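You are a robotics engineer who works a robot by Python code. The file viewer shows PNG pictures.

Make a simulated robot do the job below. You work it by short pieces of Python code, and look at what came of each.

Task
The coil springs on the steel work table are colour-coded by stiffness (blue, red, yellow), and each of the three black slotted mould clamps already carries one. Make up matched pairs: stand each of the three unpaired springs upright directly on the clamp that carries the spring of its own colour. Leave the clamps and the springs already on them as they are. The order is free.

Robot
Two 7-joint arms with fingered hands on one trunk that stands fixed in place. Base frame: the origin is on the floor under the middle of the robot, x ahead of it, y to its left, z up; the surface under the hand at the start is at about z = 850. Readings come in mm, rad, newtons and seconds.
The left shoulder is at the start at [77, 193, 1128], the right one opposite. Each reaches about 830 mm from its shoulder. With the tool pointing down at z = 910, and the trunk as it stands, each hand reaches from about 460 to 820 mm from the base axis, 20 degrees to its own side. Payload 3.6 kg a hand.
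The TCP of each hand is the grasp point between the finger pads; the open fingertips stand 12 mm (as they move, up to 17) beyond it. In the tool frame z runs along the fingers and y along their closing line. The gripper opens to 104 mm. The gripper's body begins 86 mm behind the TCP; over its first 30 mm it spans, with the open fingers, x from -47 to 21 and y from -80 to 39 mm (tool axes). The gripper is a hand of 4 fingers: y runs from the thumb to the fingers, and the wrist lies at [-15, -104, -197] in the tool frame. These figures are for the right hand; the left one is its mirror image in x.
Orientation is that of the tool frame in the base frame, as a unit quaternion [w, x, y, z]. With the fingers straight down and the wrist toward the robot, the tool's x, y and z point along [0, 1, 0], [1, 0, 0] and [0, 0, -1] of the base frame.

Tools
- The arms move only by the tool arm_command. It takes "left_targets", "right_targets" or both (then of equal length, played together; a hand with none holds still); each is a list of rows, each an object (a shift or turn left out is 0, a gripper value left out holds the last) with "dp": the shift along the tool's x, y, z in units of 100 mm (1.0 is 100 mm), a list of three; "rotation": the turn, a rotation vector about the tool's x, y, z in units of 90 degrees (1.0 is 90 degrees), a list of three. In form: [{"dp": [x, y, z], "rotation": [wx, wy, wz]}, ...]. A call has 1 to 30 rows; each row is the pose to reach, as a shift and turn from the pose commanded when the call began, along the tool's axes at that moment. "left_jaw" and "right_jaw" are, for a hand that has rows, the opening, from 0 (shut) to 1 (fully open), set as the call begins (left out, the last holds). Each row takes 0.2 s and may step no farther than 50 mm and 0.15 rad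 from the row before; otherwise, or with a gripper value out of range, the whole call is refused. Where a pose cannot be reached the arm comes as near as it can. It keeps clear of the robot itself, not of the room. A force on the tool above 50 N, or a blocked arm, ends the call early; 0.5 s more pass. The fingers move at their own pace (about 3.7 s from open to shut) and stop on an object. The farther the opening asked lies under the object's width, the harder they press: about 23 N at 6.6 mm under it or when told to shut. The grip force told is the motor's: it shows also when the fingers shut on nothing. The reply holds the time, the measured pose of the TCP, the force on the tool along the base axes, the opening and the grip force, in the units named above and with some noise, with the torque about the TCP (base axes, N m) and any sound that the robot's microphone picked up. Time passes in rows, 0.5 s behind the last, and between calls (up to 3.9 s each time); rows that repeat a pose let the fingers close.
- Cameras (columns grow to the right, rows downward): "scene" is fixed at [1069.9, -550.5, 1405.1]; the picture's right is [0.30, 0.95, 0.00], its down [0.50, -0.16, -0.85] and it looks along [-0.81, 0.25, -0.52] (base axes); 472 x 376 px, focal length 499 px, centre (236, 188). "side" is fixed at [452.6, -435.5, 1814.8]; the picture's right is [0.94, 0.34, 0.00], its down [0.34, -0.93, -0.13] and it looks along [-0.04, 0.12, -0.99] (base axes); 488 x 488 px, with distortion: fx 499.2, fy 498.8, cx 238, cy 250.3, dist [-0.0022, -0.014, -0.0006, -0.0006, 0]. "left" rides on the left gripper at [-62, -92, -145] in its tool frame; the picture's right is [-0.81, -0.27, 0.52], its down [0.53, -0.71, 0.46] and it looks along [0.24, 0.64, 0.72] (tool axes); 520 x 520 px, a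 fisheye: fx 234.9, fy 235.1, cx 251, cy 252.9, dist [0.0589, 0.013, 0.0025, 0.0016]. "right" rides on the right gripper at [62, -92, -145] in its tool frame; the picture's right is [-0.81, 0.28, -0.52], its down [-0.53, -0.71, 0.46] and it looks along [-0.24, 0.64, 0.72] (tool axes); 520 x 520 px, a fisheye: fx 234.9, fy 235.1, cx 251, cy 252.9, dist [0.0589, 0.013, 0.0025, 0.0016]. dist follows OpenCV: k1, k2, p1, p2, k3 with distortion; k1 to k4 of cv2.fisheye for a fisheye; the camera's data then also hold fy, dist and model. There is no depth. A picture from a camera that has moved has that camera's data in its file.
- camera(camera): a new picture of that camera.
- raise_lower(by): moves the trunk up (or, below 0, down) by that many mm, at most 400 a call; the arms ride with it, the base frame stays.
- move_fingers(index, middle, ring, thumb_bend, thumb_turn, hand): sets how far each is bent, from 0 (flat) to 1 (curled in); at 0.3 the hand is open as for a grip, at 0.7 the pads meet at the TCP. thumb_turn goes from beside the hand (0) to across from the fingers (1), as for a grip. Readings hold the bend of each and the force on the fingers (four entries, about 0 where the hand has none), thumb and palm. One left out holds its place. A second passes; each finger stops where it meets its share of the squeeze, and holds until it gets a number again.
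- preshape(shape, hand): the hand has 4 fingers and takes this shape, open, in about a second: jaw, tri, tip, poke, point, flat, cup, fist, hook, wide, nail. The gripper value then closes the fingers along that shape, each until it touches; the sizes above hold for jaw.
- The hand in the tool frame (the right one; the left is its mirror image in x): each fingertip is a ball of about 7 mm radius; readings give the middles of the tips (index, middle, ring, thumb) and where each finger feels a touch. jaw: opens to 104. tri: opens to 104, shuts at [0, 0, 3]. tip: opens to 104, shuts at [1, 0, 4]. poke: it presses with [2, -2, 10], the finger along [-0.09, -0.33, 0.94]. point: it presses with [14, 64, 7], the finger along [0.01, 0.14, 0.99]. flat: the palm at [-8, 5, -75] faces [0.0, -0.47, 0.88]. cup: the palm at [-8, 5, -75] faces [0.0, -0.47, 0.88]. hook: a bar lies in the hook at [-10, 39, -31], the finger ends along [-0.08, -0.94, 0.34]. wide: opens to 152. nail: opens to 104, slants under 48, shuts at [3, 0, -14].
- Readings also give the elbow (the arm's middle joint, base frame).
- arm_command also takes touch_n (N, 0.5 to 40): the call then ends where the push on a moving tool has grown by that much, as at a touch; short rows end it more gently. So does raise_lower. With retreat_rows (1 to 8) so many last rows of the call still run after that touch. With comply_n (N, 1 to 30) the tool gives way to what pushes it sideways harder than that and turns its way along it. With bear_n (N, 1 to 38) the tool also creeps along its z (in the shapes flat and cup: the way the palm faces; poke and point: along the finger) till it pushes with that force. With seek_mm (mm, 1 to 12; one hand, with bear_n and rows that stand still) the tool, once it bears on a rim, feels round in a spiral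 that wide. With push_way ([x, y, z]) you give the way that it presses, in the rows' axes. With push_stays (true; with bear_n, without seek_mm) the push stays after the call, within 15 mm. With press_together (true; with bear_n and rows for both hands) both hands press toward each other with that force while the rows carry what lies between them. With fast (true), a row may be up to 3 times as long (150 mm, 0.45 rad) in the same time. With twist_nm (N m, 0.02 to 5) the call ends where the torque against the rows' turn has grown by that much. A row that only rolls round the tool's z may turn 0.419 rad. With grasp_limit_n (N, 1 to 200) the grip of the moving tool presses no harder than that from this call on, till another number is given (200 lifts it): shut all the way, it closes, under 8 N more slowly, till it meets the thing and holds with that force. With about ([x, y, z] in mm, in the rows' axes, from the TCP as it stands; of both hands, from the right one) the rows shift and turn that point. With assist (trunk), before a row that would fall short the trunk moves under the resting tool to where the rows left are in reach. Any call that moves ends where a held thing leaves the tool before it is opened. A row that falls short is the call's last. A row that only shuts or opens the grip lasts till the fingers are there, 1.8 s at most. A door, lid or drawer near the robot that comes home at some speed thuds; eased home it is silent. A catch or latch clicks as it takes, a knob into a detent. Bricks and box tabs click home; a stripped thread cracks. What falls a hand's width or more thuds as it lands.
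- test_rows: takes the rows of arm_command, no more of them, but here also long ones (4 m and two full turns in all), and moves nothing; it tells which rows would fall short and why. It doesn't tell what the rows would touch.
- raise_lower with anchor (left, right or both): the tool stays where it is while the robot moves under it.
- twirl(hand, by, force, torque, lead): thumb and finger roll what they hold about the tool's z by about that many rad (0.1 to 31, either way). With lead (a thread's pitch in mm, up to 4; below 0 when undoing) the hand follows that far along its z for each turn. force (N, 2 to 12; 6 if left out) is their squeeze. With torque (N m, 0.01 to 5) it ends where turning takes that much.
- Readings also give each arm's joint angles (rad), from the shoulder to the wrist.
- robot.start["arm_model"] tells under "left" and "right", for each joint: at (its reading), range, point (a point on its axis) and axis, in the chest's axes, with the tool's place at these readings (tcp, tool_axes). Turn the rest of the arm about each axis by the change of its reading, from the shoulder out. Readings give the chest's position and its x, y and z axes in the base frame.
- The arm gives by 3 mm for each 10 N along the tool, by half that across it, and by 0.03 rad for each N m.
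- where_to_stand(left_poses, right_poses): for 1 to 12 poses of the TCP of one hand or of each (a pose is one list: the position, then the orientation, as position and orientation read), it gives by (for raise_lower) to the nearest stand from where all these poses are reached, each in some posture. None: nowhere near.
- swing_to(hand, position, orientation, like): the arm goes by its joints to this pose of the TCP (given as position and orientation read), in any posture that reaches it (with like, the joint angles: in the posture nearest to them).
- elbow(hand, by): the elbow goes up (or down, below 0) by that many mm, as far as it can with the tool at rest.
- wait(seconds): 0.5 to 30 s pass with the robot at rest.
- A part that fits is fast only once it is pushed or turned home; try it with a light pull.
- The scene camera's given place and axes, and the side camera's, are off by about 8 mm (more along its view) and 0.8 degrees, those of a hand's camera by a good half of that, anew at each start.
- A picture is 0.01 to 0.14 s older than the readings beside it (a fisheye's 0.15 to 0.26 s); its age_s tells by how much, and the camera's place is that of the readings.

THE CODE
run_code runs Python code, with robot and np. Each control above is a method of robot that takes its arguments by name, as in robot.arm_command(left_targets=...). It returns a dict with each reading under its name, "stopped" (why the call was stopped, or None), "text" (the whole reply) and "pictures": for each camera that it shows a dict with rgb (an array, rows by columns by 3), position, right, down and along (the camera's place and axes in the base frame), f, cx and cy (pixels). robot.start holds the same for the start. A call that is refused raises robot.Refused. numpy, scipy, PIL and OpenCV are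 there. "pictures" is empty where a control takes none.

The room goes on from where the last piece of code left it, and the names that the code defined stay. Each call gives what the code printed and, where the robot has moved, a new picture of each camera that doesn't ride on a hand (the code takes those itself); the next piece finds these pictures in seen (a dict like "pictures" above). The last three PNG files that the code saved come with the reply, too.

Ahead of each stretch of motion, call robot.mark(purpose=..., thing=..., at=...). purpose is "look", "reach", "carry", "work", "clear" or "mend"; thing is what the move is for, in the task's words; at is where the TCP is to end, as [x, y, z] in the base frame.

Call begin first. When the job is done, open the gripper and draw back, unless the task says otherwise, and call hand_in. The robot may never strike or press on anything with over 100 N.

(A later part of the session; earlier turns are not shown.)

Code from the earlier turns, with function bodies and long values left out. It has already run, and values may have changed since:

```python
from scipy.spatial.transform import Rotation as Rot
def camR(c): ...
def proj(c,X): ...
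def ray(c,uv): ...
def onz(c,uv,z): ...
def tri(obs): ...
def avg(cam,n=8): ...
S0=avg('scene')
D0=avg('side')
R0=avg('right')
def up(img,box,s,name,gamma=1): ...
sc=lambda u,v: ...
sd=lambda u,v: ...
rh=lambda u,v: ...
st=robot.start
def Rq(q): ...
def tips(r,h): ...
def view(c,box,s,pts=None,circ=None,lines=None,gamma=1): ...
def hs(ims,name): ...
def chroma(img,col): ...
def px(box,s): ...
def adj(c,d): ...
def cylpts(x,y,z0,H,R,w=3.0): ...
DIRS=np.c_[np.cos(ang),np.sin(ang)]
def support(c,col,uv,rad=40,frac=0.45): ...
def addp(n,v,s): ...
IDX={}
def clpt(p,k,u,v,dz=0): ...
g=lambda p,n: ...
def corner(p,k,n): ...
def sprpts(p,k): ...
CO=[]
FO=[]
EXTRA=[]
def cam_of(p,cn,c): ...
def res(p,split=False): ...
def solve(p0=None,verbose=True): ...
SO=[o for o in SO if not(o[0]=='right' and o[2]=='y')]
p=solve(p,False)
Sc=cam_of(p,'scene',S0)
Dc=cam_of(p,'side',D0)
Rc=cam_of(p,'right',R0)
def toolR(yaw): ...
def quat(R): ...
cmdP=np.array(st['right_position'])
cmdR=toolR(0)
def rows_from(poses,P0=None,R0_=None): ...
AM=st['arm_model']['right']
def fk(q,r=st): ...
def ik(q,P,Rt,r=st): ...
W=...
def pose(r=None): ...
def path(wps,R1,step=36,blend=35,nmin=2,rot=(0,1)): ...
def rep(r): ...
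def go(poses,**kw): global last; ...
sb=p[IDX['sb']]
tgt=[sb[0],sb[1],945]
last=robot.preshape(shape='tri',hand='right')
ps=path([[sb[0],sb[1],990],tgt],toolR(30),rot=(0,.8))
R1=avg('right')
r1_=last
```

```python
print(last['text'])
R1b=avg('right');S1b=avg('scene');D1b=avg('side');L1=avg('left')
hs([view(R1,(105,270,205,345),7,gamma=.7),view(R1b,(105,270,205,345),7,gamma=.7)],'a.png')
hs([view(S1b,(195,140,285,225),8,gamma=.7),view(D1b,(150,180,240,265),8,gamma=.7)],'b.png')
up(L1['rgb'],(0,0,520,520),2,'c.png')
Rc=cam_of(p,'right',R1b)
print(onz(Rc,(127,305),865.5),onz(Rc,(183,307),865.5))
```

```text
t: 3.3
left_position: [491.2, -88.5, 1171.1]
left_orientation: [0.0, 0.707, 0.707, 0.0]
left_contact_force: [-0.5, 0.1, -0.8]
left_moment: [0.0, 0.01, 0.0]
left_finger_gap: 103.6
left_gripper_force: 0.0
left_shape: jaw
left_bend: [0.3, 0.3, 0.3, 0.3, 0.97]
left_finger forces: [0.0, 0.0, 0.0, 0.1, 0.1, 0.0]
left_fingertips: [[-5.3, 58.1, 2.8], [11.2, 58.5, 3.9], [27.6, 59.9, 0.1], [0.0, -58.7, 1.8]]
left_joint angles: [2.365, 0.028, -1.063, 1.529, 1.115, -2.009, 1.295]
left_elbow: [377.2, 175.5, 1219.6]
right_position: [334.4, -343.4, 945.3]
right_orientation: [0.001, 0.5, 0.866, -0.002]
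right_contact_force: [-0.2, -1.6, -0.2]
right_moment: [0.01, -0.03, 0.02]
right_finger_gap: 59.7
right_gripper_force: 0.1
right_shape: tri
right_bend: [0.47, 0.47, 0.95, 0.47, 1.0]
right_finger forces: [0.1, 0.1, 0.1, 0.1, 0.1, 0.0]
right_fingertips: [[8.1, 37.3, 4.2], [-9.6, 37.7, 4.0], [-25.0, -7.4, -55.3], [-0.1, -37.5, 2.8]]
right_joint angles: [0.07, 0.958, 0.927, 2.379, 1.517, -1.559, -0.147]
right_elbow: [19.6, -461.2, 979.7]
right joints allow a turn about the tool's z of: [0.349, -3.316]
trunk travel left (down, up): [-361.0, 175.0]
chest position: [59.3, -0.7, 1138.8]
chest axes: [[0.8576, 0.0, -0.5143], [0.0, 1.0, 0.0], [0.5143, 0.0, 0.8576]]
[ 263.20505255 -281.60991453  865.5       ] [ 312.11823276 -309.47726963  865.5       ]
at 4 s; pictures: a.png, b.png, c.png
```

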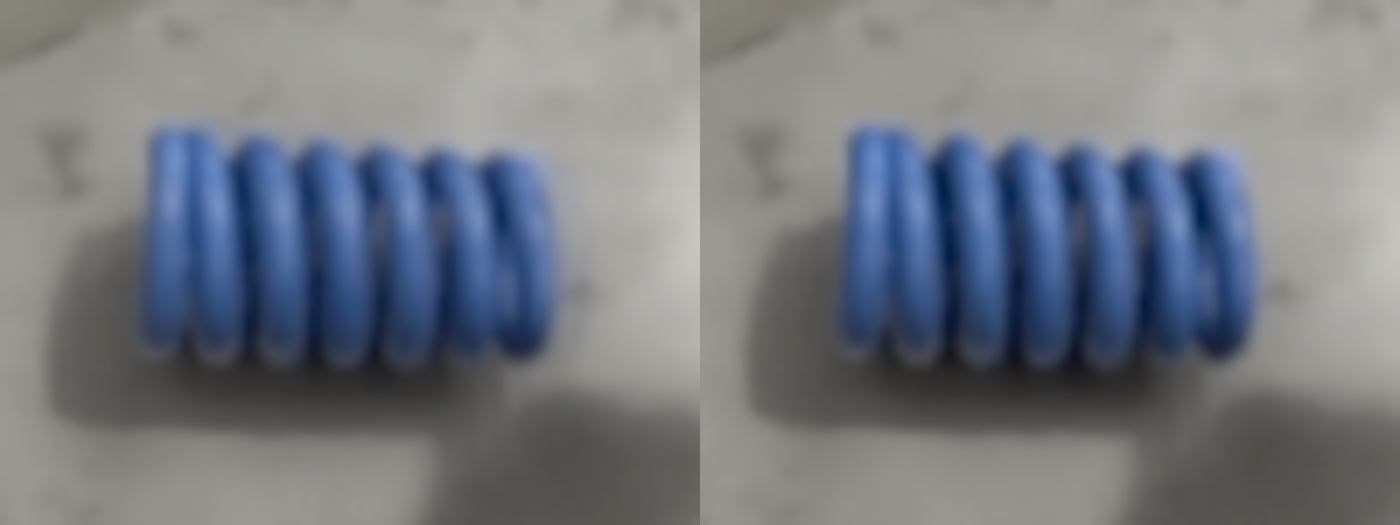

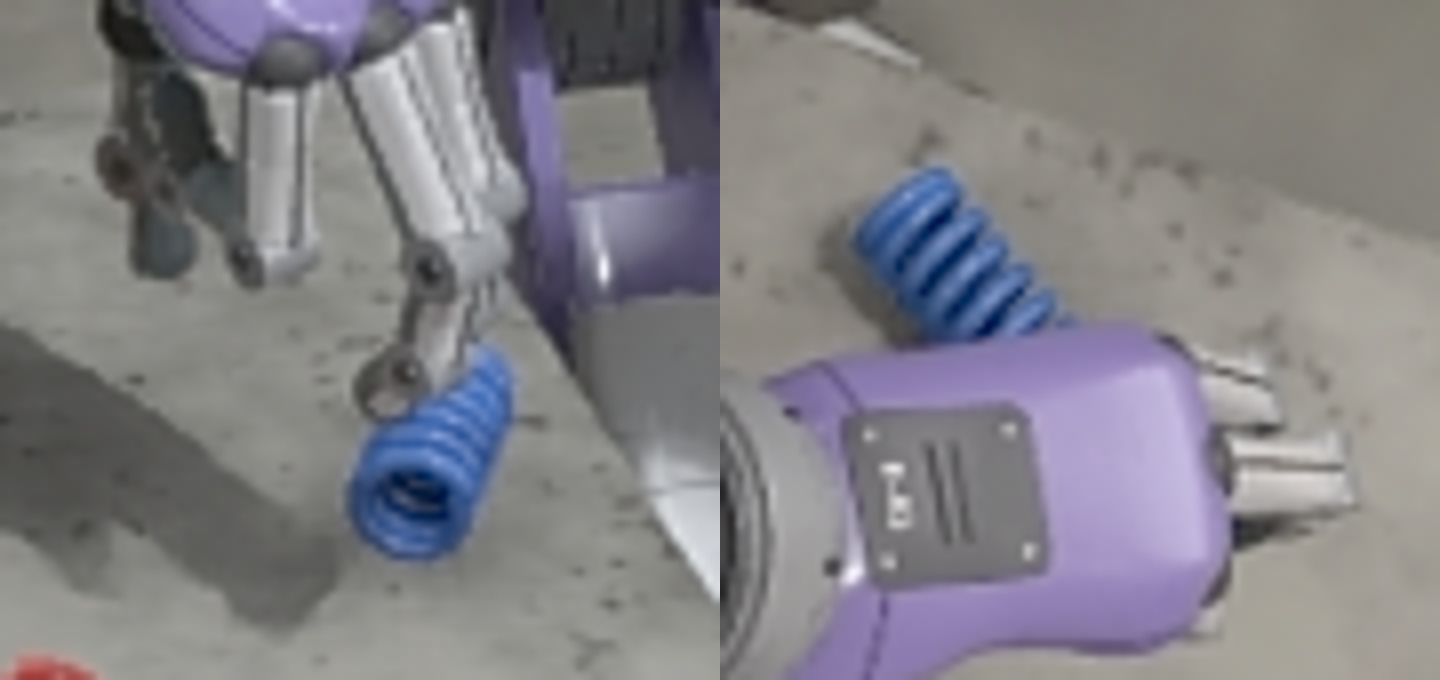

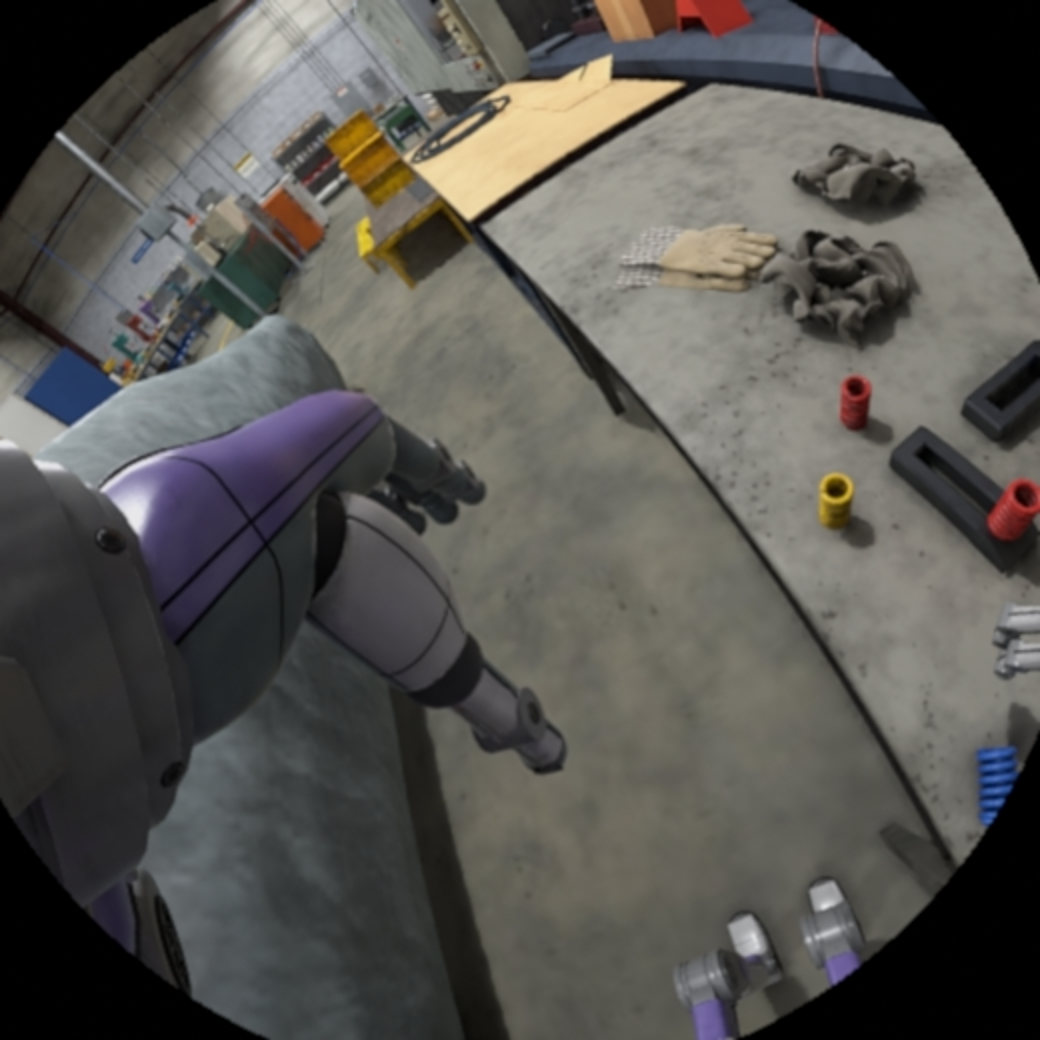

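```python
t1=tips(r1_,'right')
def cl_lines(p,k,e=18,W=50):
    w=g(p,'w')/2;L=g(p,'Ls')
    return [np.array([clpt(p,k,u,v) for u,v in [(0,w),(0,-w),(-L/2,-w),(-L,-w),(-L,w),(-L/2,w),(0,w)]]),
            np.array([clpt(p,k,u,v) for u,v in [(-L,W/2),(-L/2,W/2),(e,W/2),(e,-W/2),(-L/2,-W/2),(-L,-W/2)]])]
Rc=cam_of(p,'right',R1b);Sc=cam_of(p,'scene',S1b);Dc=cam_of(p,'side',D1b)
hs([view(Rc,(220,210,320,380),6,t1,7,gamma=.6),view(Rc,(265,365,385,505),7,lines=cl_lines(p,'y'),gamma=.5)],'a.png')
hs([view(Sc,(195,140,285,225),8,t1,7,gamma=.7),view(Dc,(130,285,315,460),5,lines=cl_lines(p,'y')+cl_lines(p,'r')+cl_lines(p,'b'),gamma=.7)],'b.png')
P_,R_=pose()
def intool(c,uv,x):
    o=R_.T@(c['position']-P_);d=R_.T@ray(c,uv);return (o+d*(x-o[0])/d[0]).round(1)
f=px((195,140),8)
print('ring PIP outer face',[intool(Sc,f(247,262),x) for x in(-35,-40)])
print('ring MCP',[intool(Sc,f(283,62),x) for x in(-33,-38)])
print('middle PIP outer face',[intool(Sc,f(430,268),x) for x in(-18,-22)])
print('middle DIP outer face',[intool(Sc,f(407,373),x) for x in(-16,-19)])
print('thumb IP outer face',[intool(Sc,f(120,163),x) for x in(-4,-8)])
hs([view(Sc,(100,10,290,220),4,gamma=.7),view(Dc,(0,170,240,310),4,gamma=.7)],'c.png')
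```

```text
ring PIP outer face [array([-35. ,  20. , -30.2]), array([-40. ,  24.9, -34.4])]
ring MCP [array([-33. ,  28.5, -79.5]), array([-38. ,  33.3, -83.2])]
middle PIP outer face [array([-18. ,  55.9, -36.2]), array([-22. ,  59.4, -39.4])]
middle DIP outer face [array([-16. ,  48.3,  -6.5]), array([-19. ,  51. ,  -9.1])]
thumb IP outer face [array([ -4. , -50.6, -13.9]), array([ -8. , -46.3, -17.2])]
at 4 s; pictures: a.png, b.png, c.png
```

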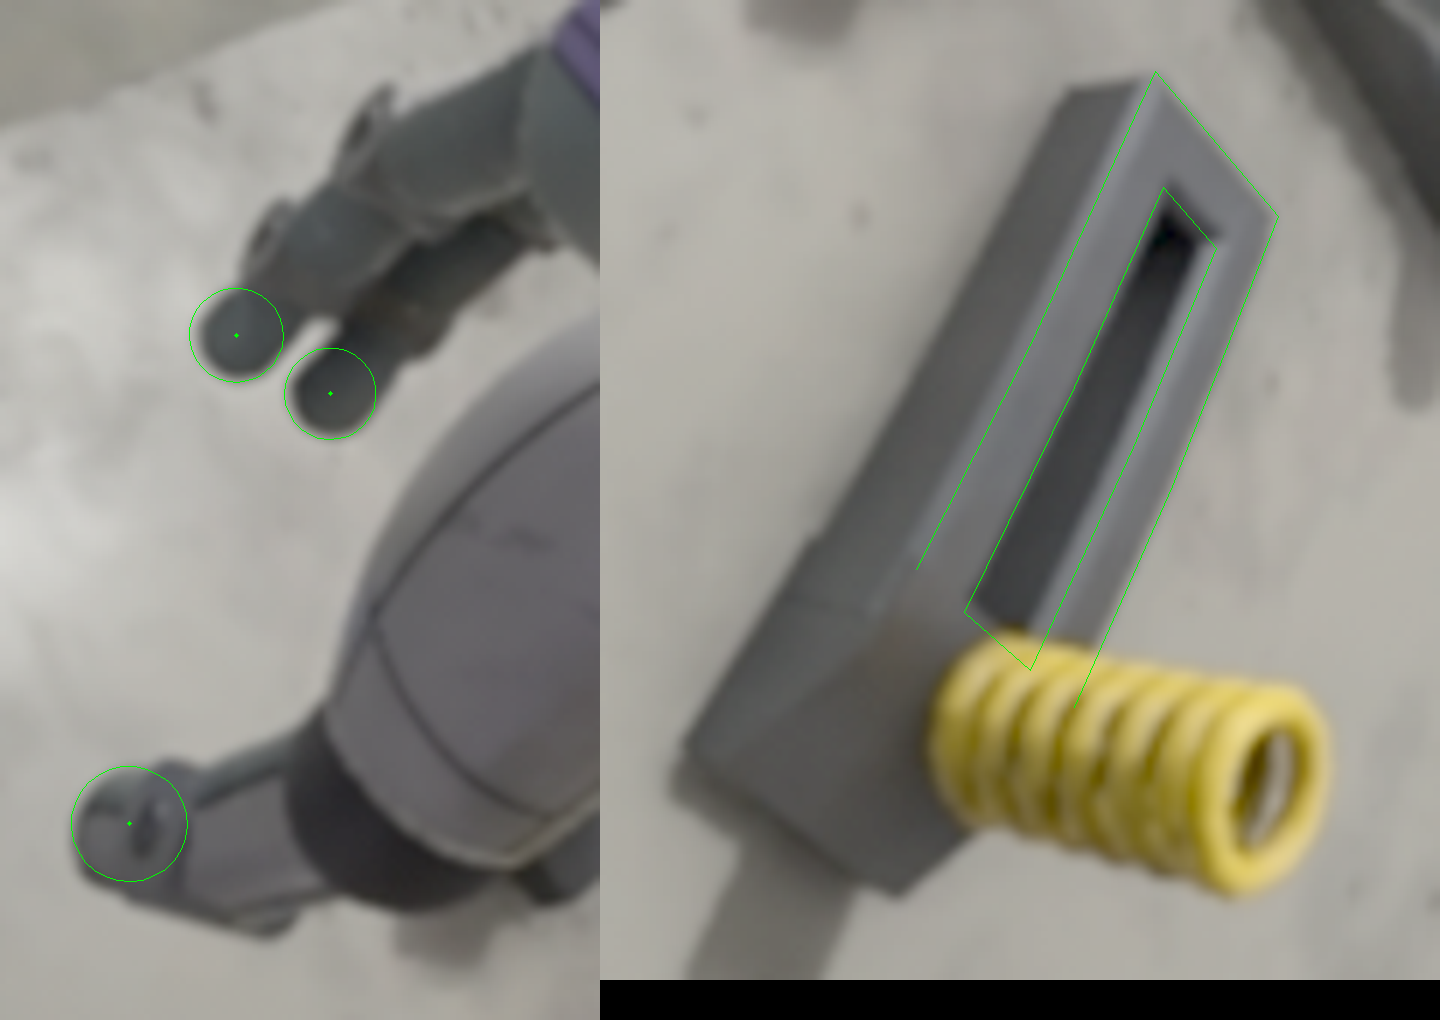

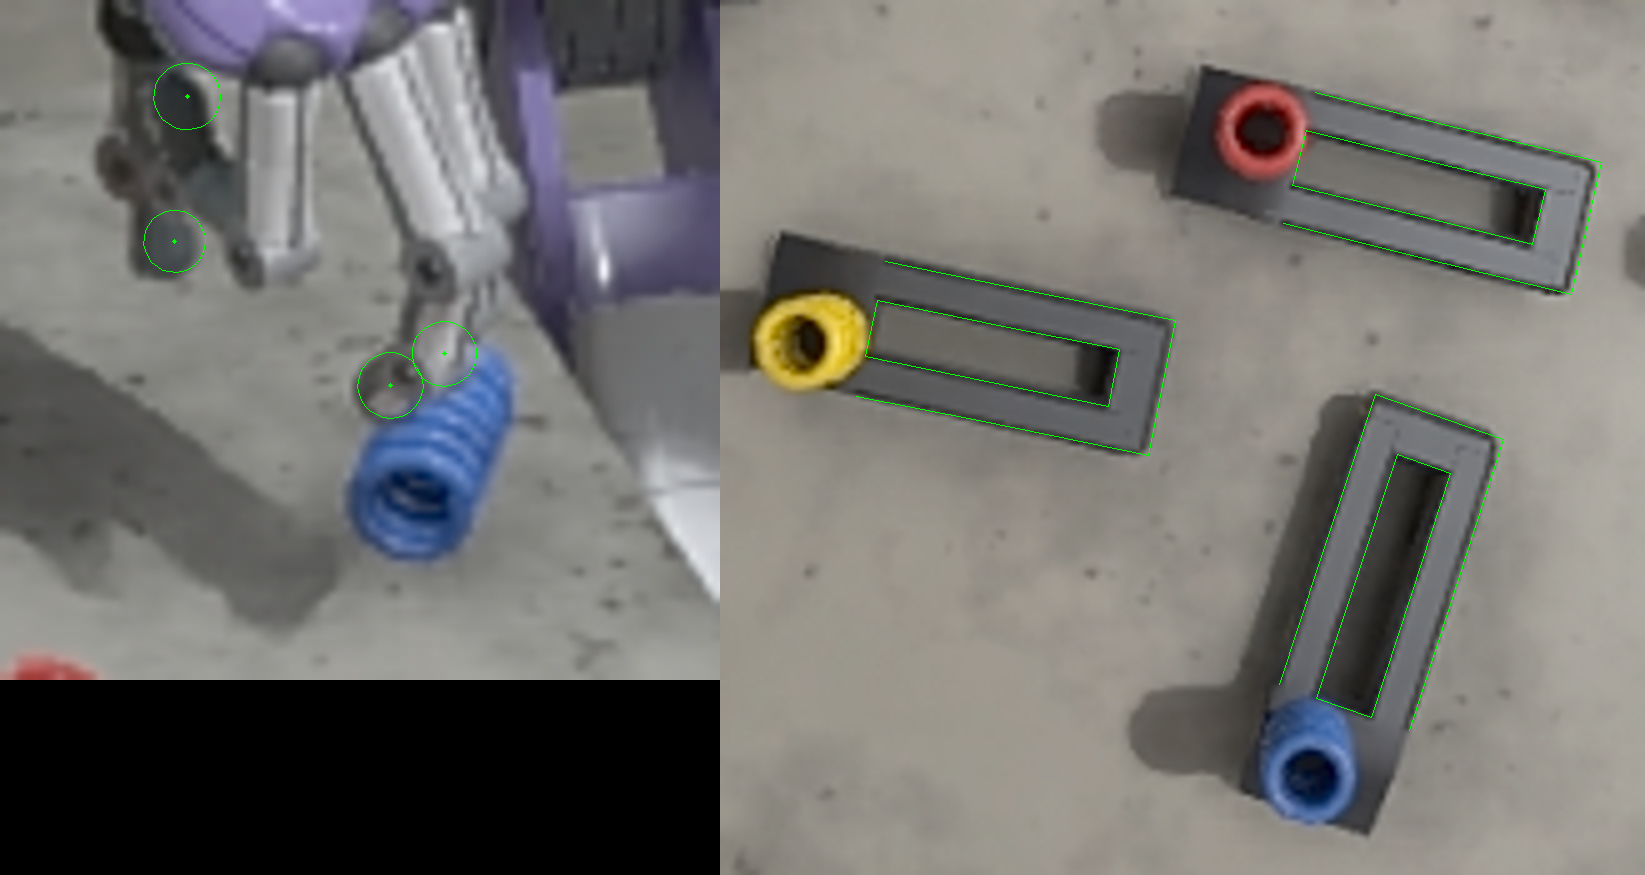

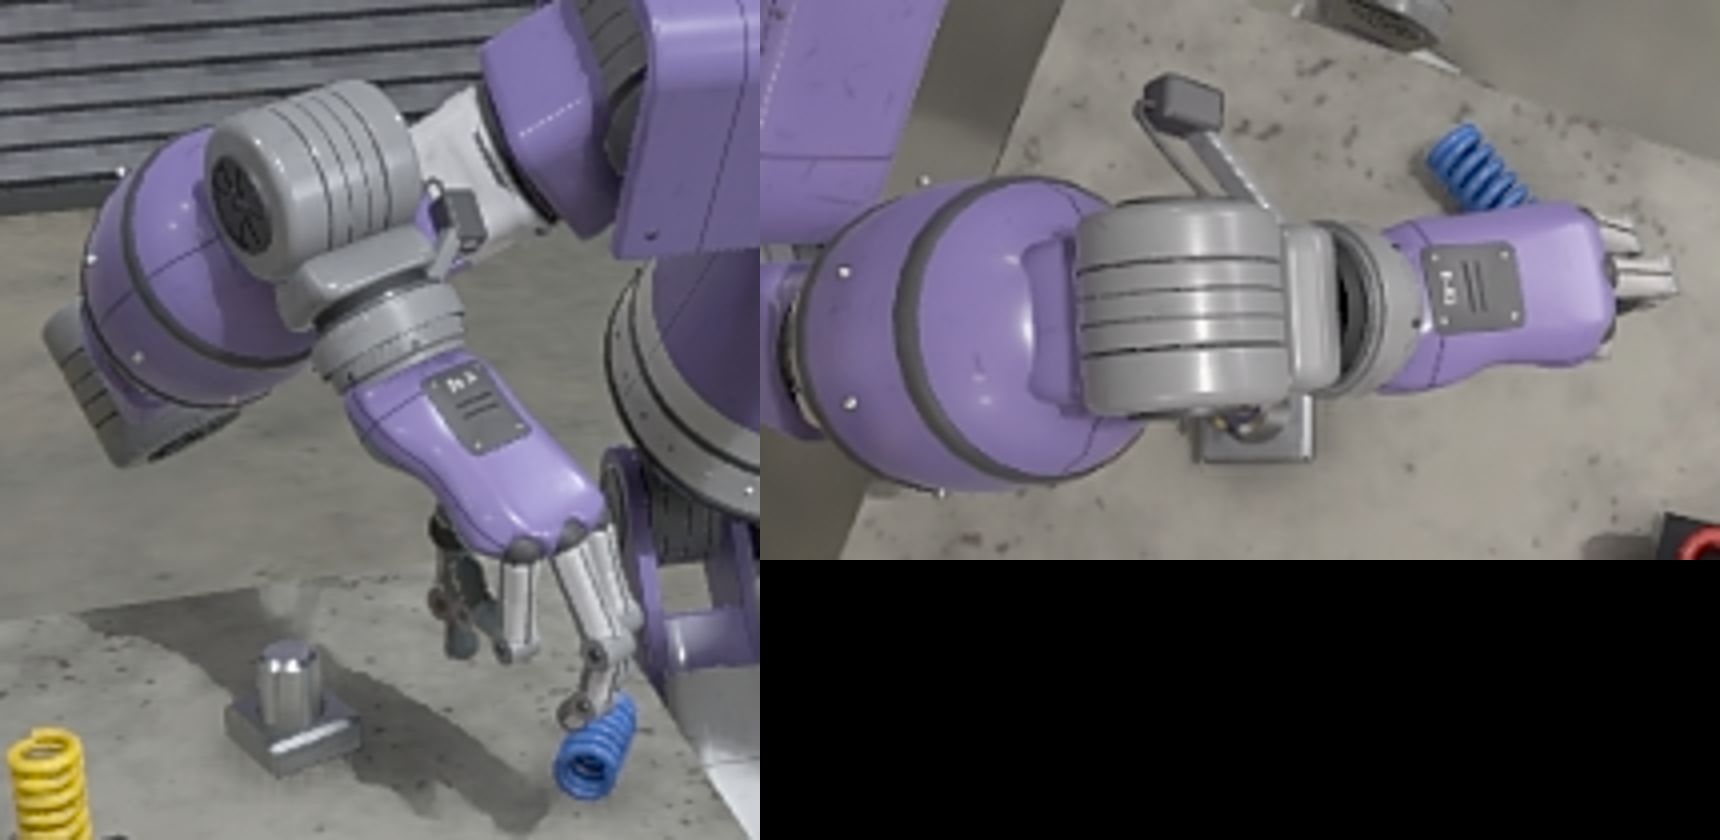

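```python
def newview(c,name):
    c['id']=name; addp(name,np.zeros(6),[.6,.6,.6,.12,.12,.12])
newview(R1b,'v1')
f=px((265,365),7)
for k,n,u in [('y','hl',(568,180)),('y','hr',(621,236)),('y','nl',(369,603))]: CO.append(('right',R1b,k,n,f(*u),.7))
CO.append(('side',D1b,'y','nl',px((130,285),5)(158,302),.5))
f=px((220,210),6)
for i,u in [(0,(241,333)),(1,(334,393)),(3,(130,829))]: FO.append(('right',R1b,t1[i],f(*u),1.5))
f=px((195,140),8)
for i,u in [(1,(386,388)),(3,(164,243))]: FO.append(('scene',S1b,t1[i],f(*u),1.0))
SO.append(('right',R1b,'yC',support(R1b,'y',(341,474)),np.ones(24,bool),1.5))
SO.append(('side',D1b,'yC',support(D1b,'y',(148,353)),np.ones(24,bool),1.0))
addp('lie',[288,-295.5,-0.52],[50,50,1])
def gencyl(C,a,H,R):
    a=np.array(a,float)/np.linalg.norm(a); e1=np.cross(a,[.13,.5,.4]);e1/=np.linalg.norm(e1);e2=np.cross(a,e1)
    return np.array(C)+cylpts(0,0,-H/2,H,R)@np.array([e1,e2,a])
def liepts(p):
    x,y,a=p[IDX['lie']];return gencyl([x,y,g(p,'zt')+g(p,'R')],[np.cos(a),np.sin(a),0],g(p,'H'),g(p,'R'))
def mk(cn,c,h,m,s): return lambda p:(((proj(cam_of(p,cn,c),liepts(p))@DIRS.T).max(0)-h)/s)[m]
EXTRA.append(mk('right',R1b,support(R1b,'b',(155,306)),np.ones(24,bool),1.2))
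EXTRA.append(mk('scene',S1b,support(S1b,'b',(249,197),rad=20),np.ones(24,bool),1.0))
p=solve(p)
print([np.round(e(p),1) for e in EXTRA])
lx,ly,la=p[IDX['lie']];ax=np.array([np.cos(la),np.sin(la),0]);UP=np.array([0,0,1.])
Cs=np.array([lx,ly,g(p,'zt')+15])
yawp=np.degrees(la)+90
def Ry(d): return Rot.from_euler('y',d,degrees=True).as_matrix()
def obstacles(): return {k:np.r_[p[IDX['s'+k]],935 if 'C' in k else 908] for k in['y','r','bC','yC','rC']}|{'stud':np.array([220,-432,900.])}
def clearance(q,r=None):
    pts,axs,tcp,T=fk(q,r or last)
    sph=[('cam',tcp+T@[66,-102,-156],26),('wrist',pts[5],55),('flange',tcp+T@[-15,-50,-128],42),('palm',tcp+T@[-15,0,-95],36),('elbow',pts[3],65),('bulb',pts[5]+(pts[4]-pts[5])*.5,68),('fore',pts[4],55)]
    out=[]
    for n,c,rad in sph:
        for k,o in obstacles().items():
            dr=max(np.linalg.norm(c[:2]-o[:2])-16,0);dz=max(c[2]-o[2],0);out.append((round(np.hypot(dr,dz)-rad),n,k))
        out.append((round(c[2]-850-rad),n,'table'));out.append((round(np.linalg.norm(c[:2]-[137,-626])-18-rad),n,'pole'))
    return sorted(out)[:3]
for name,al in [('A',40),('B',-40)]:
    Rp=toolR(yawp)@Ry(al); Pp=Cs+np.sign(al)*ax*10+[0,0,3]
    print(name,Rp[:,2].round(2))
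    r=robot.test_rows(right_targets=rows_from([(Pp+[0,0,60],Rp),(Pp,Rp)],*pose()));print(r['text'])
    print(robot.where_to_stand(right_poses=[list(Pp)+quat(Rp)])['text'])
    q=ik(last['right_joint angles'],Pp,Rp,last);print(q.round(2),clearance(q))
    for yw in [-30,-15,0,15,30,45,60]:
        Rl=toolR(yw)@Ry(al-np.sign(al)*90);Pl=np.array([546,-523,914.])
        r=robot.test_rows(right_targets=rows_from([(Pp+[0,0,60],Rp),(Pp,Rp),(Pp+[0,0,130],Rp),(Pl+[0,0,80],Rl),(Pl,Rl)],*pose()))
        q2=ik(ik(ik(q,Pp+[0,0,130],Rp,last),Pl+[0,0,80],Rl,last),Pl,Rl,last)
        print('  ',yw,r['text'].split('\n')[0][:150],q2.round(2),fk(q2,last)[0][3].round(),clearance(q2))
```

```text
scene [-4.4  1.8 11.  -0.8 -0.5 -0.4] +- [2.9 2.2 2.7 0.1 0.2 0.2]
side [ 3.3 -2.5  1.5 -0.2 -0.2  0.5] +- [3.6 3.7 2.5 0.2 0.2 0.2]
right [-3.8 -5.6 -5.1  0.1 -0.6 -0.4] +- [1.2 1.1 1.2 0.2 0.2 0.2]
left [ 2.4 -1.6 -2.1  0.2  0.3  0.1] +- [1.7 1.8 2.6 0.3 0.3 0.2]
zt [850.2] +- [1.1]
H [56.9] +- [0.5]
R [14.6] +- [0.1]
hc [25.2] +- [0.7]
w [20.7] +- [0.5]
Ls [91.6] +- [0.6]
sb [ 334.7 -343.1] +- [0.9 0.8]
sy [ 563.8 -318.3] +- [1.1 1. ]
sr [ 639.5 -411.8] +- [1.3 1.2]
sbC [ 538.7 -630.9] +- [1.5 1.3]
syC [ 323.5 -552.6] +- [1.1 1. ]
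srC [ 450.9 -429.4] +- [1.  0.8]
cr [ 557.417 -425.356    0.097] +- [1.2 1.1 0. ]
cy [ 428.02  -532.889    0.142] +- [1.2 1.  0. ]
cb [ 546.077 -524.472    1.579] +- [1.4 1.2 0. ]
dzC [2.1] +- [0.6]
lie [ 286.9 -292.4   -0.5] +- [0.9 0.7 0. ]
[array([ 0.8,  0.1,  0.2,  0.2,  0.2,  0.3, -0.4, -0.6, -0.5,  0. ,  0.3,  0.6,  0.8,  0.1, -0. ,  0. , -0. , -0. ,  0.1, -0.3, -0.2,  0.2,  0.7,  1.1]), array([ 0.9,  0.8,  0.1,  0.2,  0.1,  0.1,  0.1, -0.1,  0. , -0.1, -0.2, -0.2, -0. , -0. ,  0.5,  3.3,  3.4,  2. ,  1. ,  0.1, -0.4, -0.3, -0.1,  0.3])]
A [-0.55  0.33 -0.77]
every row is in reach
right fingertips at the last pose, as now bent (base frame): [[308.0, -262.0, 870.0], [319.0, -268.0, 859.0], [339.0, -332.0, 894.0], [274.0, -329.0, 865.0]]
by: 0.0
[ 0.29  1.11  0.25  1.86  2.05 -1.63 -0.55] [(38, 'bulb', 'yC'), (41, 'bulb', 'stud'), (45, 'palm', 'table')]
   -30 every row is in reach [-0.52  2.4   0.42  1.48  1.03 -1.28  1.1 ] [ 296. -396. 1222.] [(31, 'cam', 'y'), (66, 'flange', 'rC'), (68, 'palm', 'r')]
   -15 every row is in reach [-0.44  2.23  0.42  1.68  0.76 -1.2   1.02] [ 257. -433. 1218.] [(49, 'flange', 'rC'), (57, 'cam', 'y'), (60, 'cam', 'rC')]
   0 every row is in reach [-0.35  2.03  0.42  1.81  0.54 -1.06  0.85] [ 209. -468. 1202.] [(34, 'cam', 'rC'), (36, 'flange', 'rC'), (62, 'palm', 'rC')]
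   15 every row is in reach [-0.22  1.83  0.36  1.86  0.41 -0.83  0.61] [ 159. -492. 1175.] [(25, 'cam', 'rC'), (32, 'flange', 'rC'), (50, 'palm', 'rC')]
   30 every row is in reach [ 0.44  1.36  0.03  1.84  0.64 -0.73 -0.25] [  99. -498. 1061.] [(35, 'flange', 'rC'), (39, 'cam', 'rC'), (42, 'palm', 'rC')]
   45 every row is in reach [ 0.42  1.12  0.31  1.75  1.1  -0.77 -1.05] [  88. -478.  998.] [(39, 'palm', 'rC'), (42, 'bulb', 'yC'), (45, 'cam', 'yC')]
   60 every row is in reach [ 0.52  1.05  0.37  1.58  1.49 -0.93 -1.62] [ 100. -469.  982.] [(10, 'cam', 'yC'), (27, 'bulb', 'yC'), (42, 'palm', 'rC')]
B [ 0.55 -0.33 -0.77]
right hand would fall short: row 1, 2 (row 1: joint 4 at its end (1 is at the shoulder); short by 64.0 mm and 0.646 rad; the last pose is in reach with the trunk moved by 100.0 mm; with assist the robot looks for a place from which the rows are in reach)
right fingertips at the last pose, as now bent (base frame): [[295.0, -254.0, 860.0], [306.0, -261.0, 871.0], [261.0, -285.0, 926.0], [261.0, -321.0, 865.0]]
by: 100.0
[-0.43  0.17  0.82  2.51  1.15 -1.11 -1.36] [(-16, 'palm', 'table'), (10, 'flange', 'table'), (16, 'cam', 'table')]
   -30 right hand would fall short: row 1, 2, 3, 4 (row 1: joint 4 at its end (1 is at the shoulder); short by 64.0 mm and 0.646 rad; another posture of the  [-0.59  1.65  0.73  1.24  2.86 -0.54 -0.28] [ 125. -503. 1127.] [(8, 'palm', 'bC'), (21, 'fore', 'pole'), (41, 'elbow', 'pole')]
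   -15 right hand would fall short: row 1, 2, 3, 4 (row 1: joint 4 at its end (1 is at the shoulder); short by 64.0 mm and 0.646 rad; another posture of the  [-1.15  1.81  1.35  0.84  2.86 -0.98 -0.47] [ 177. -490. 1110.] [(5, 'palm', 'bC'), (37, 'flange', 'bC'), (51, 'fore', 'pole')]
   0 right hand would fall short: row 1, 2, 3, 4, 5 (row 1: joint 4 at its end (1 is at the shoulder); short by 64.0 mm and 0.646 rad; the last pose is in  [-1.15  2.19  1.48  0.14  2.86 -1.58 -0.68] [ 280. -430. 1101.] [(65, 'palm', 'bC'), (66, 'flange', 'bC'), (96, 'bulb', 'yC')]
   15 right hand would fall short: row 1, 2, 3, 4, 5 (row 1: joint 4 at its end (1 is at the shoulder); short by 64.0 mm and 0.646 rad; no clear posture rea [-1.15  2.48  1.41  0.13  2.86 -1.95 -0.92] [ 338. -362. 1093.] [(78, 'palm', 'r'), (81, 'bulb', 'rC'), (93, 'flange', 'r')]
   30 right hand would fall short: row 1, 2, 3, 4, 5 (row 1: joint 4 at its end (1 is at the shoulder); short by 64.0 mm and 0.646 rad; no clear posture rea [-1.15  2.57  1.37  0.03  2.86 -2.01 -1.27] [ 351. -339. 1089.] [(79, 'bulb', 'rC'), (84, 'palm', 'r'), (86, 'palm', 'y')]
   45 right hand would fall short: row 1, 2, 3, 4, 5 (row 1: joint 4 at its end (1 is at the shoulder); short by 64.0 mm and 0.646 rad; no clear posture rea [-1.15  2.57  1.28  0.03  2.86 -2.01 -1.34] [ 350. -340. 1087.] [(74, 'palm', 'r'), (76, 'palm', 'y'), (78, 'bulb', 'rC')]
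   60 right hand would fall short: row 1, 2, 3, 4, 5 (row 1: joint 4 at its end (1 is at the shoulder); short by 64.0 mm and 0.646 rad; no clear posture rea [-1.05  2.34  1.05  0.45  2.86 -1.87 -1.39] [ 310. -401. 1110.] [(67, 'palm', 'rC'), (69, 'palm', 'r'), (73, 'flange', 'rC')]
at 4 s; pictures: scene, side
```

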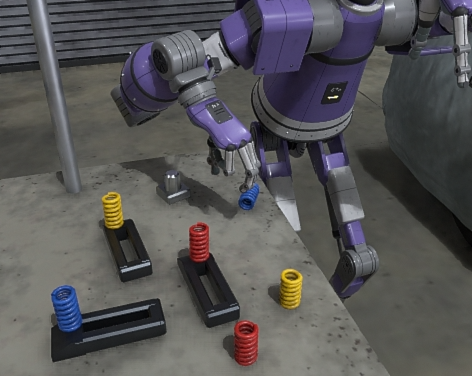

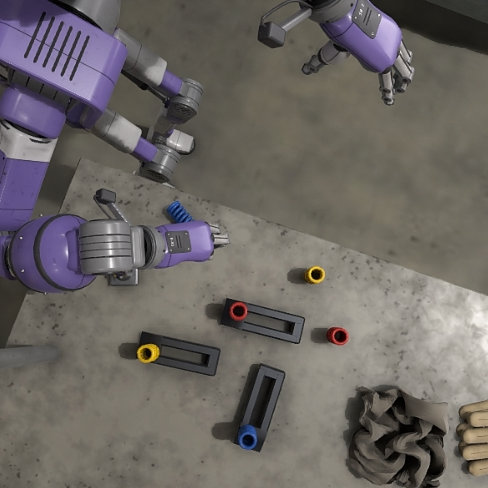

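```python
AL=38
Rp=toolR(yawp)@Ry(AL);Pp=np.r_[(Cs+ax*7)[:2],869.]
ps=path([Pp+[0,0,62],Pp+[0,0,32]],Rp,rot=(0,.9))
def check(ps):
    q=last['right_joint angles'];out=[]
    for P,R in ps:
        q=ik(q,P,R,last);out.append(clearance(q)[0])
    print(len(ps),out,fk(q,last)[0][3].round());print(robot.test_rows(right_targets=rows_from(ps,*pose()))['text'])
    return min(out)[0]
assert check(ps)>25
robot.mark(purpose='mend',thing='unpaired blue spring, lying on its side',at=Pp.tolist())
go(ps)
robot.camera(camera='right')
R2=avg('right');S2=avg('scene');D2=avg('side');r2_=last
def cyl_lines(C,a,H=57.5,R=15):
    a=np.array(a,float)/np.linalg.norm(a); e1=np.cross(a,[.13,.5,.4]);e1/=np.linalg.norm(e1);e2=np.cross(a,e1);t=np.linspace(0,2*np.pi,40)
    return [np.array(C)+s*a*H/2+R*(np.outer(np.cos(t),e1)+np.outer(np.sin(t),e2)) for s in(-1,1)]+[np.array([C-a*H/2,C+a*H/2])]
def around(c,X,h): 
    u,v=proj(c,X)[0].round().astype(int); return (u-h,v-h,u+h,v+h)
def show3(R_,S_,D_,X,lines,name='a.png',r=None):
    Rc=cam_of(p,'right',R_);Sc=cam_of(p,'scene',S_);Dc=cam_of(p,'side',D_);t=tips(r or last,'right')[[0,1,3]]
    hs([view(Rc,around(Rc,X,80),5,t,7,lines,.7),np.vstack([view(Sc,around(Sc,X,34),7,t,7,lines,.7),view(Dc,around(Dc,X,34),7,t,7,lines,.7)])],name)
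show3(R2,S2,D2,Cs,cyl_lines(Cs,ax))
```

```text
10 [(64, 'elbow', 'table'), (67, 'elbow', 'table'), (72, 'elbow', 'table'), (76, 'fore', 'pole'), (71, 'fore', 'pole'), (68, 'fore', 'pole'), (65, 'fore', 'pole'), (62, 'fore', 'pole'), (63, 'fore', 'pole'), (62, 'bulb', 'yC')] [  66. -484. 1012.]
every row is in reach
right fingertips at the last pose, as now bent (base frame): [[305.0, -260.0, 903.0], [316.0, -267.0, 892.0], [335.0, -330.0, 928.0], [272.0, -328.0, 898.0]]
t 6.1 stopped None pos [ 292.5 -295.2  900. ] tool z [-0.527  0.326 -0.785] yaw 58.6
   right_contact_force [0.3, -0.6, -0.1]
   right_moment [-0.03, 0.01, 0.0]
   right_finger_gap 59.7
   right_gripper_force 0.1
   right_shape tri
   right_bend [0.47, 0.47, 0.95, 0.47, 1.0]
   right_finger forces [0.1, 0.0, 0.0, 0.0, 0.1, 0.0]
   right_fingertips [[8.1, 37.3, 4.2], [-9.6, 37.7, 4.0], [-25.0, -7.4, -55.3], [-0.1, -37.5, 2.8]]
   right_joint angles [0.197, 1.176, 0.384, 1.936, 2.124, -1.613, -0.506]
   right_elbow [67.0, -486.0, 1017.2]
   right joints allow a turn about the tool's z of [4.014, -1.222]
   chest position [59.5, -0.7, 1138.0]
at 6 s; pictures: scene, side, a.png
```

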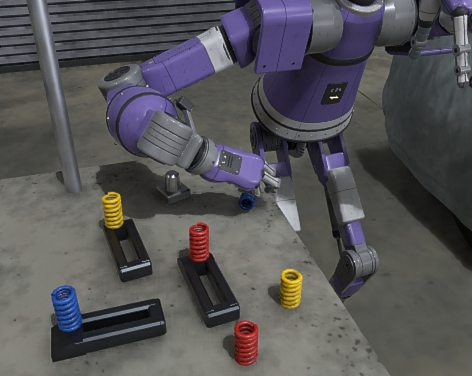

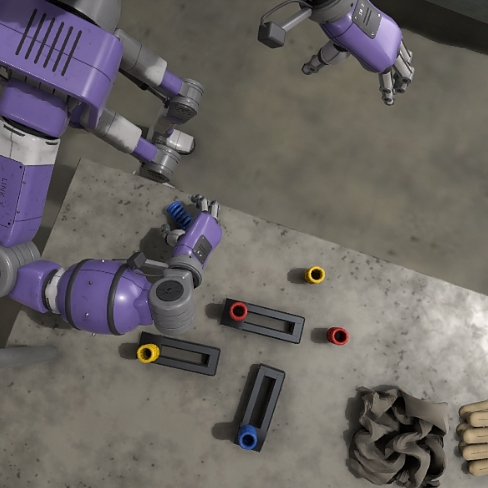

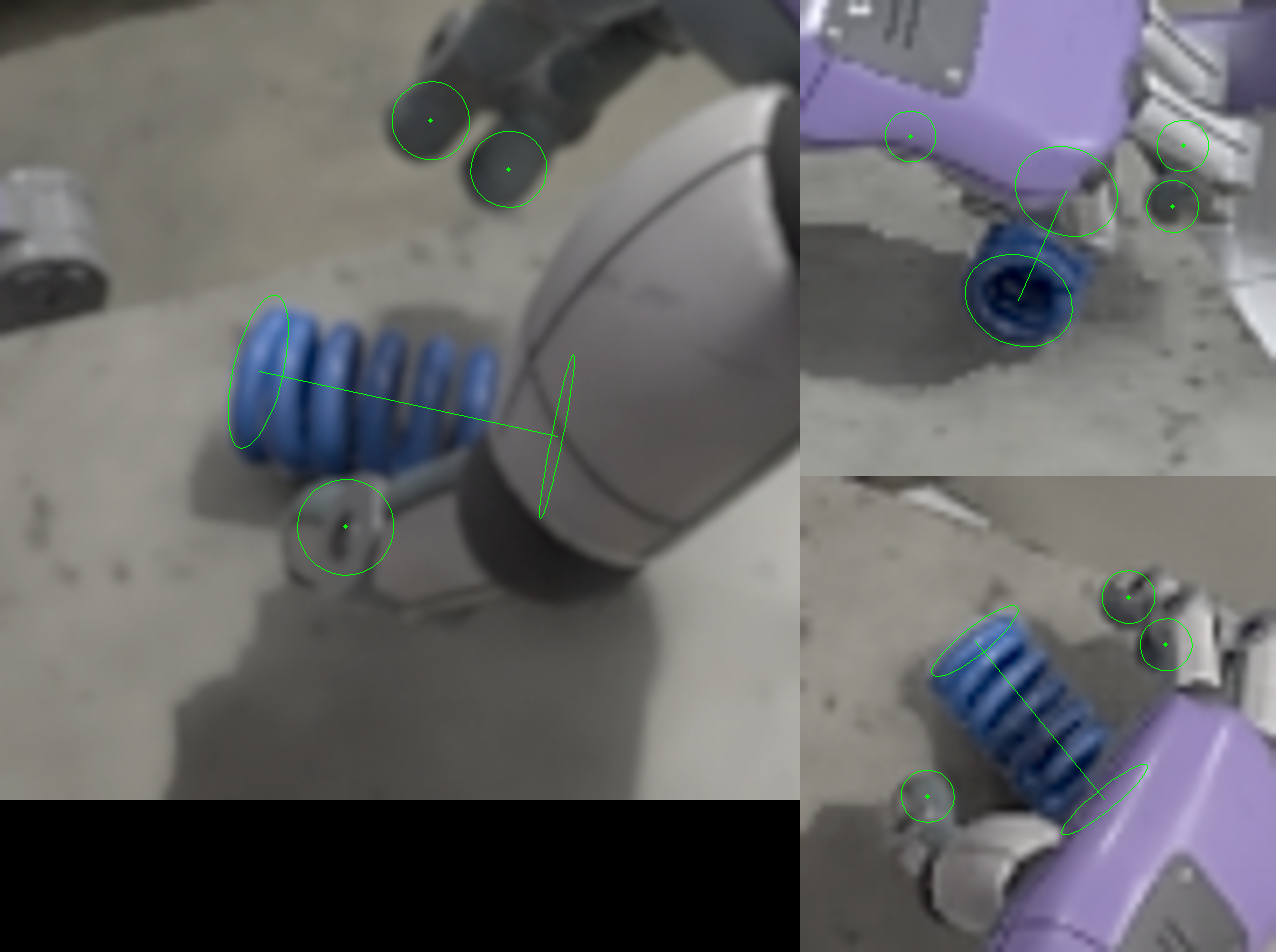

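```python
Pp2=Pp-0.8*Rp[:,1]
ps=path([Pp2],Rp,step=12)
assert check(ps)>25
go(ps,right_jaw=0.48,touch_n=7)
if last['stopped'] is None:
    last=robot.arm_command(right_targets=[{}]*5,right_jaw=0.0,grasp_limit_n=14);rep(last)
R3=avg('right');S3=avg('scene');D3=avg('side');r3_=last
show3(R3,S3,D3,Cs,cyl_lines(Cs,ax))
```

```text
4 [(59, 'bulb', 'yC'), (54, 'bulb', 'yC'), (49, 'bulb', 'yC'), (47, 'bulb', 'stud')] [  64. -482. 1007.]
every row is in reach
right fingertips at the last pose, as now bent (base frame): [[305.0, -262.0, 871.0], [316.0, -269.0, 861.0], [335.0, -332.0, 898.0], [272.0, -329.0, 867.0]]
t 7.7 stopped None pos [ 294.1 -299.1  870.8] tool z [-0.524  0.318 -0.79 ] yaw 58.7
   right_contact_force [1.2, 0.1, 0.0]
   right_moment [-0.01, 0.01, 0.04]
   right_finger_gap 49.2
   right_gripper_force 0.1
   right_shape tri
   right_bend [0.5, 0.51, 0.95, 0.51, 1.0]
   right_finger forces [0.0, 0.1, 0.0, 0.0, 0.1, 0.0]
   right_fingertips [[7.8, 32.6, 3.8], [-9.0, 31.9, 4.5], [-25.0, -7.4, -55.3], [0.0, -33.3, 2.8]]
   right_joint angles [0.202, 1.152, 0.314, 1.901, 2.066, -1.585, -0.574]
   right_elbow [62.3, -477.7, 1006.7]
   right joints allow a turn about the tool's z of [4.014, -1.222]
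   chest position [59.4, -0.8, 1138.0]
t 9.8 stopped None pos [ 294.1 -299.   871.1] tool z [-0.524  0.318 -0.79 ] yaw 58.7
   right_contact_force [-0.2, -0.6, 0.0]
   right_mean force [-0.05, 0.02, 0.01]
   right_moment [0.05, 0.01, 0.0]
   right_finger_gap 24.2
   right_gripper_force 13.9
   right_shape tri
   right_bend [0.62, 0.61, 1.0, 0.59, 1.0]
   right_finger forces [6.9, 6.4, 0.1, 0.0, 13.1, 0.0]
   right_fingertips [[9.0, 17.6, 4.4], [-8.4, 18.8, 4.4], [-24.9, -5.8, -63.7], [0.2, -22.0, 3.6]]
   right_touch [[7.8, 12.9, 5.7], [-8.7, 13.7, 2.8], None, [0.2, -18.0, 3.1]]
   right_joint angles [0.202, 1.152, 0.314, 1.901, 2.066, -1.585, -0.572]
   right_elbow [65.4, -482.4, 1006.6]
   right joints allow a turn about the tool's z of [4.014, -1.222]
   chest position [59.4, -0.7, 1138.0]
at 10 s; pictures: scene, side, a.png
```

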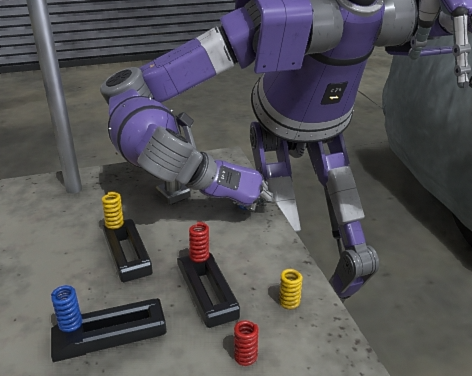

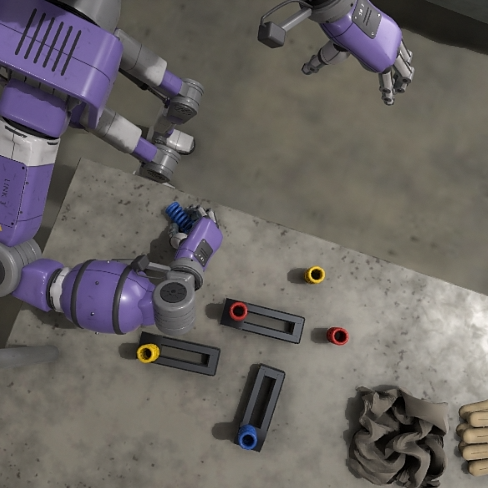

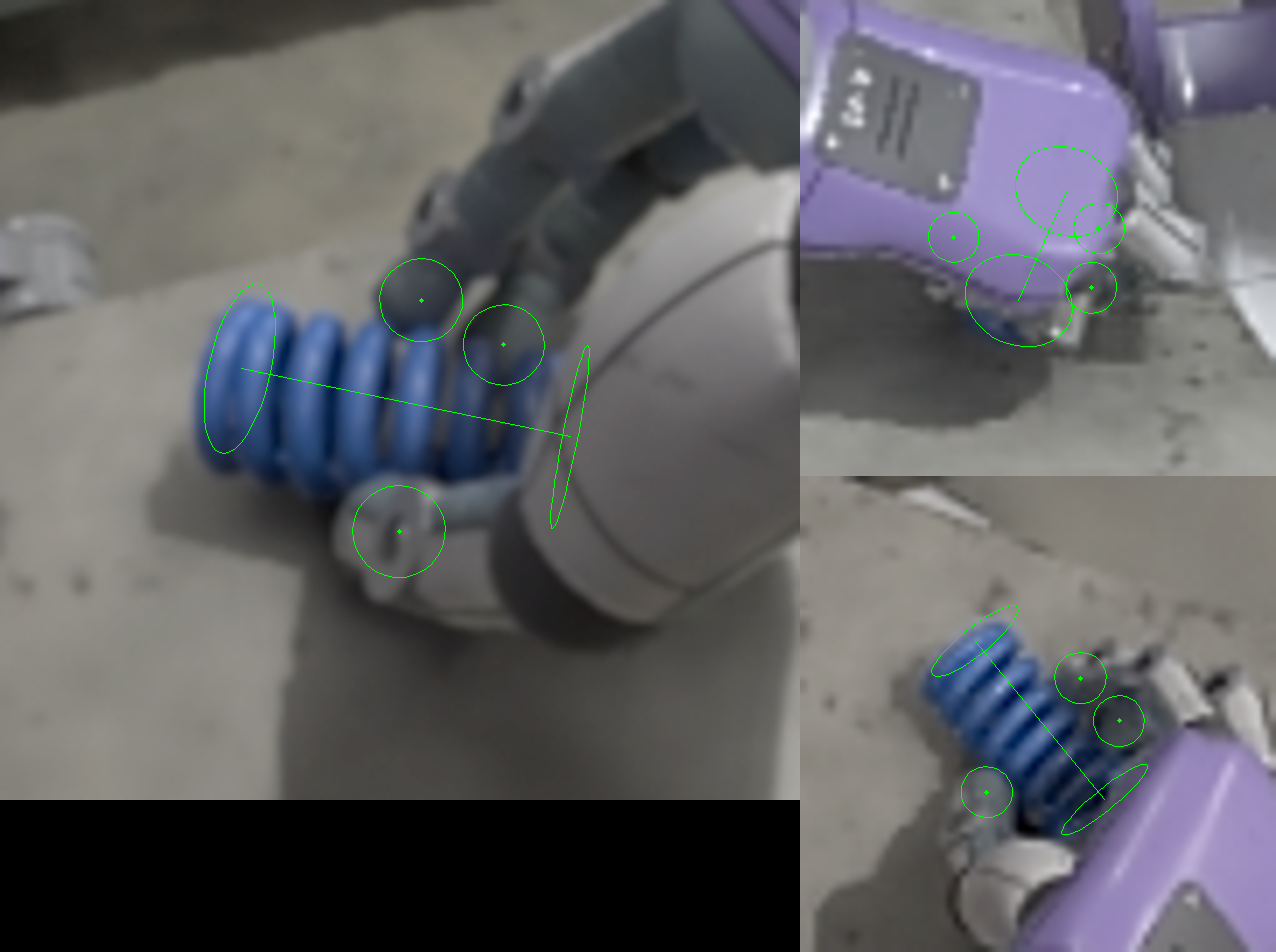

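```python
P00,R00=pose(st);Tc_R=R00.T@camR(R0);Tc_p=R00.T@(R0['position']-P00)
def settle(c=None):
    global last
    c=c or robot.camera(camera='right')['pictures']['right']
    R=camR(c)@Tc_R.T;P=c['position']-R@Tc_p
    last=dict(last);print('settled',P.round(1),'was',last['right_position']);last['right_position']=P.tolist();last['right_orientation']=quat(R)
settle()
P_,R_=pose()
a_t=R_.T@ax; c_t=R_.T@(Cs-P_); c_t[1]=-1.0
print(a_t,c_t)
Rl=toolR(-15)@Ry(AL-90)
seat=clpt(p,'b',3,0)
Pl=seat+UP*29-Rl@c_t
print(seat,Pl,Rl@a_t)
ps=path([np.r_[P_[:2],1012],np.r_[Pl[:2],1012],Pl+UP*22],Rl,blend=60,rot=(.14,.88))
assert check(ps)>25 and len(ps)<=30
print('spring gap to rC',min(np.hypot(max(np.linalg.norm(X[:2]-p[IDX['srC']])-15,0),max(X[2]-935,0)) for P,R in ps for X in gencyl(P+R@c_t,R@a_t,58,15)))
robot.mark(purpose='carry',thing='unpaired blue spring',at=Pl.tolist())
go(ps)
robot.camera(camera='right')
R4=avg('right');S4=avg('scene');D4=avg('side');settle();r4_=last
P_,R_=pose()
show3(R4,S4,D4,P_+R_@c_t-UP*20,cyl_lines(P_+R_@c_t,R_@a_t)+cl_lines(p,'b'))
```

```text
settled [ 293.2 -297.6  871.5] was [294.1, -299.0, 871.1]
[-0.79132548  0.00168685 -0.61139279] [ 2.49716897 -1.          9.91117703]
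[ 546.05142394 -521.47255304  875.38514921] [ 548.64084486 -515.67240593  912.45487509] [ 0.00023058 -0.00565695  0.99998397]
27 [(49, 'bulb', 'yC'), (52, 'bulb', 'yC'), (57, 'bulb', 'yC'), (61, 'fore', 'pole'), (60, 'fore', 'pole'), (59, 'fore', 'pole'), (59, 'fore', 'pole'), (60, 'fore', 'pole'), (56, 'elbow', 'pole'), (51, 'elbow', 'pole'), (48, 'elbow', 'pole'), (45, 'elbow', 'pole'), (43, 'elbow', 'pole'), (42, 'elbow', 'pole'), (42, 'elbow', 'pole'), (44, 'elbow', 'pole'), (49, 'elbow', 'pole'), (58, 'elbow', 'pole'), (72, 'elbow', 'pole'), (92, 'elbow', 'pole'), (115, 'elbow', 'pole'), (102, 'cam', 'rC'), (89, 'cam', 'y'), (78, 'cam', 'y'), (70, 'cam', 'y'), (66, 'cam', 'y'), (64, 'cam', 'y')] [ 252. -439. 1212.]
every row is in reach
right fingertips at the last pose, as now bent (base frame): [[567.0, -517.0, 922.0], [566.0, -528.0, 935.0], [553.0, -480.0, 991.0], [528.0, -512.0, 930.0]]
spring gap to rC 36.180519860183836
t 15.5 stopped None pos [ 550.6 -515.1  931.9] tool z [-0.205 -0.762 -0.614] yaw -14.7
   right_contact_force [0.4, 0.9, -0.8]
   right_moment [0.01, 0.02, -0.01]
   right_finger_gap 22.6
   right_gripper_force 14.0
   right_shape tri
   right_bend [0.62, 0.62, 1.0, 0.59, 1.0]
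   right_finger forces [6.3, 8.0, 0.0, 0.0, 13.9, 0.0]
   right_fingertips [[9.0, 17.6, 4.4], [-8.8, 17.5, 4.1], [-24.3, -3.8, -66.6], [0.2, -22.0, 3.6]]
   right_touch [[6.5, 12.4, 5.9], [-7.9, 13.7, 3.6], None, [-0.2, -17.6, 3.3]]
   right_joint angles [-0.452, 2.196, 0.529, 1.689, 0.749, -1.285, 0.927]
   right_elbow [252.2, -433.7, 1212.3]
   right joints allow a turn about the tool's z of [1.571, -1.92]
   chest position [59.5, -0.8, 1138.0]
settled [ 549.3 -516.   932.9] was [550.6, -515.1, 931.9]
at 16 s; pictures: scene, side, a.png
```

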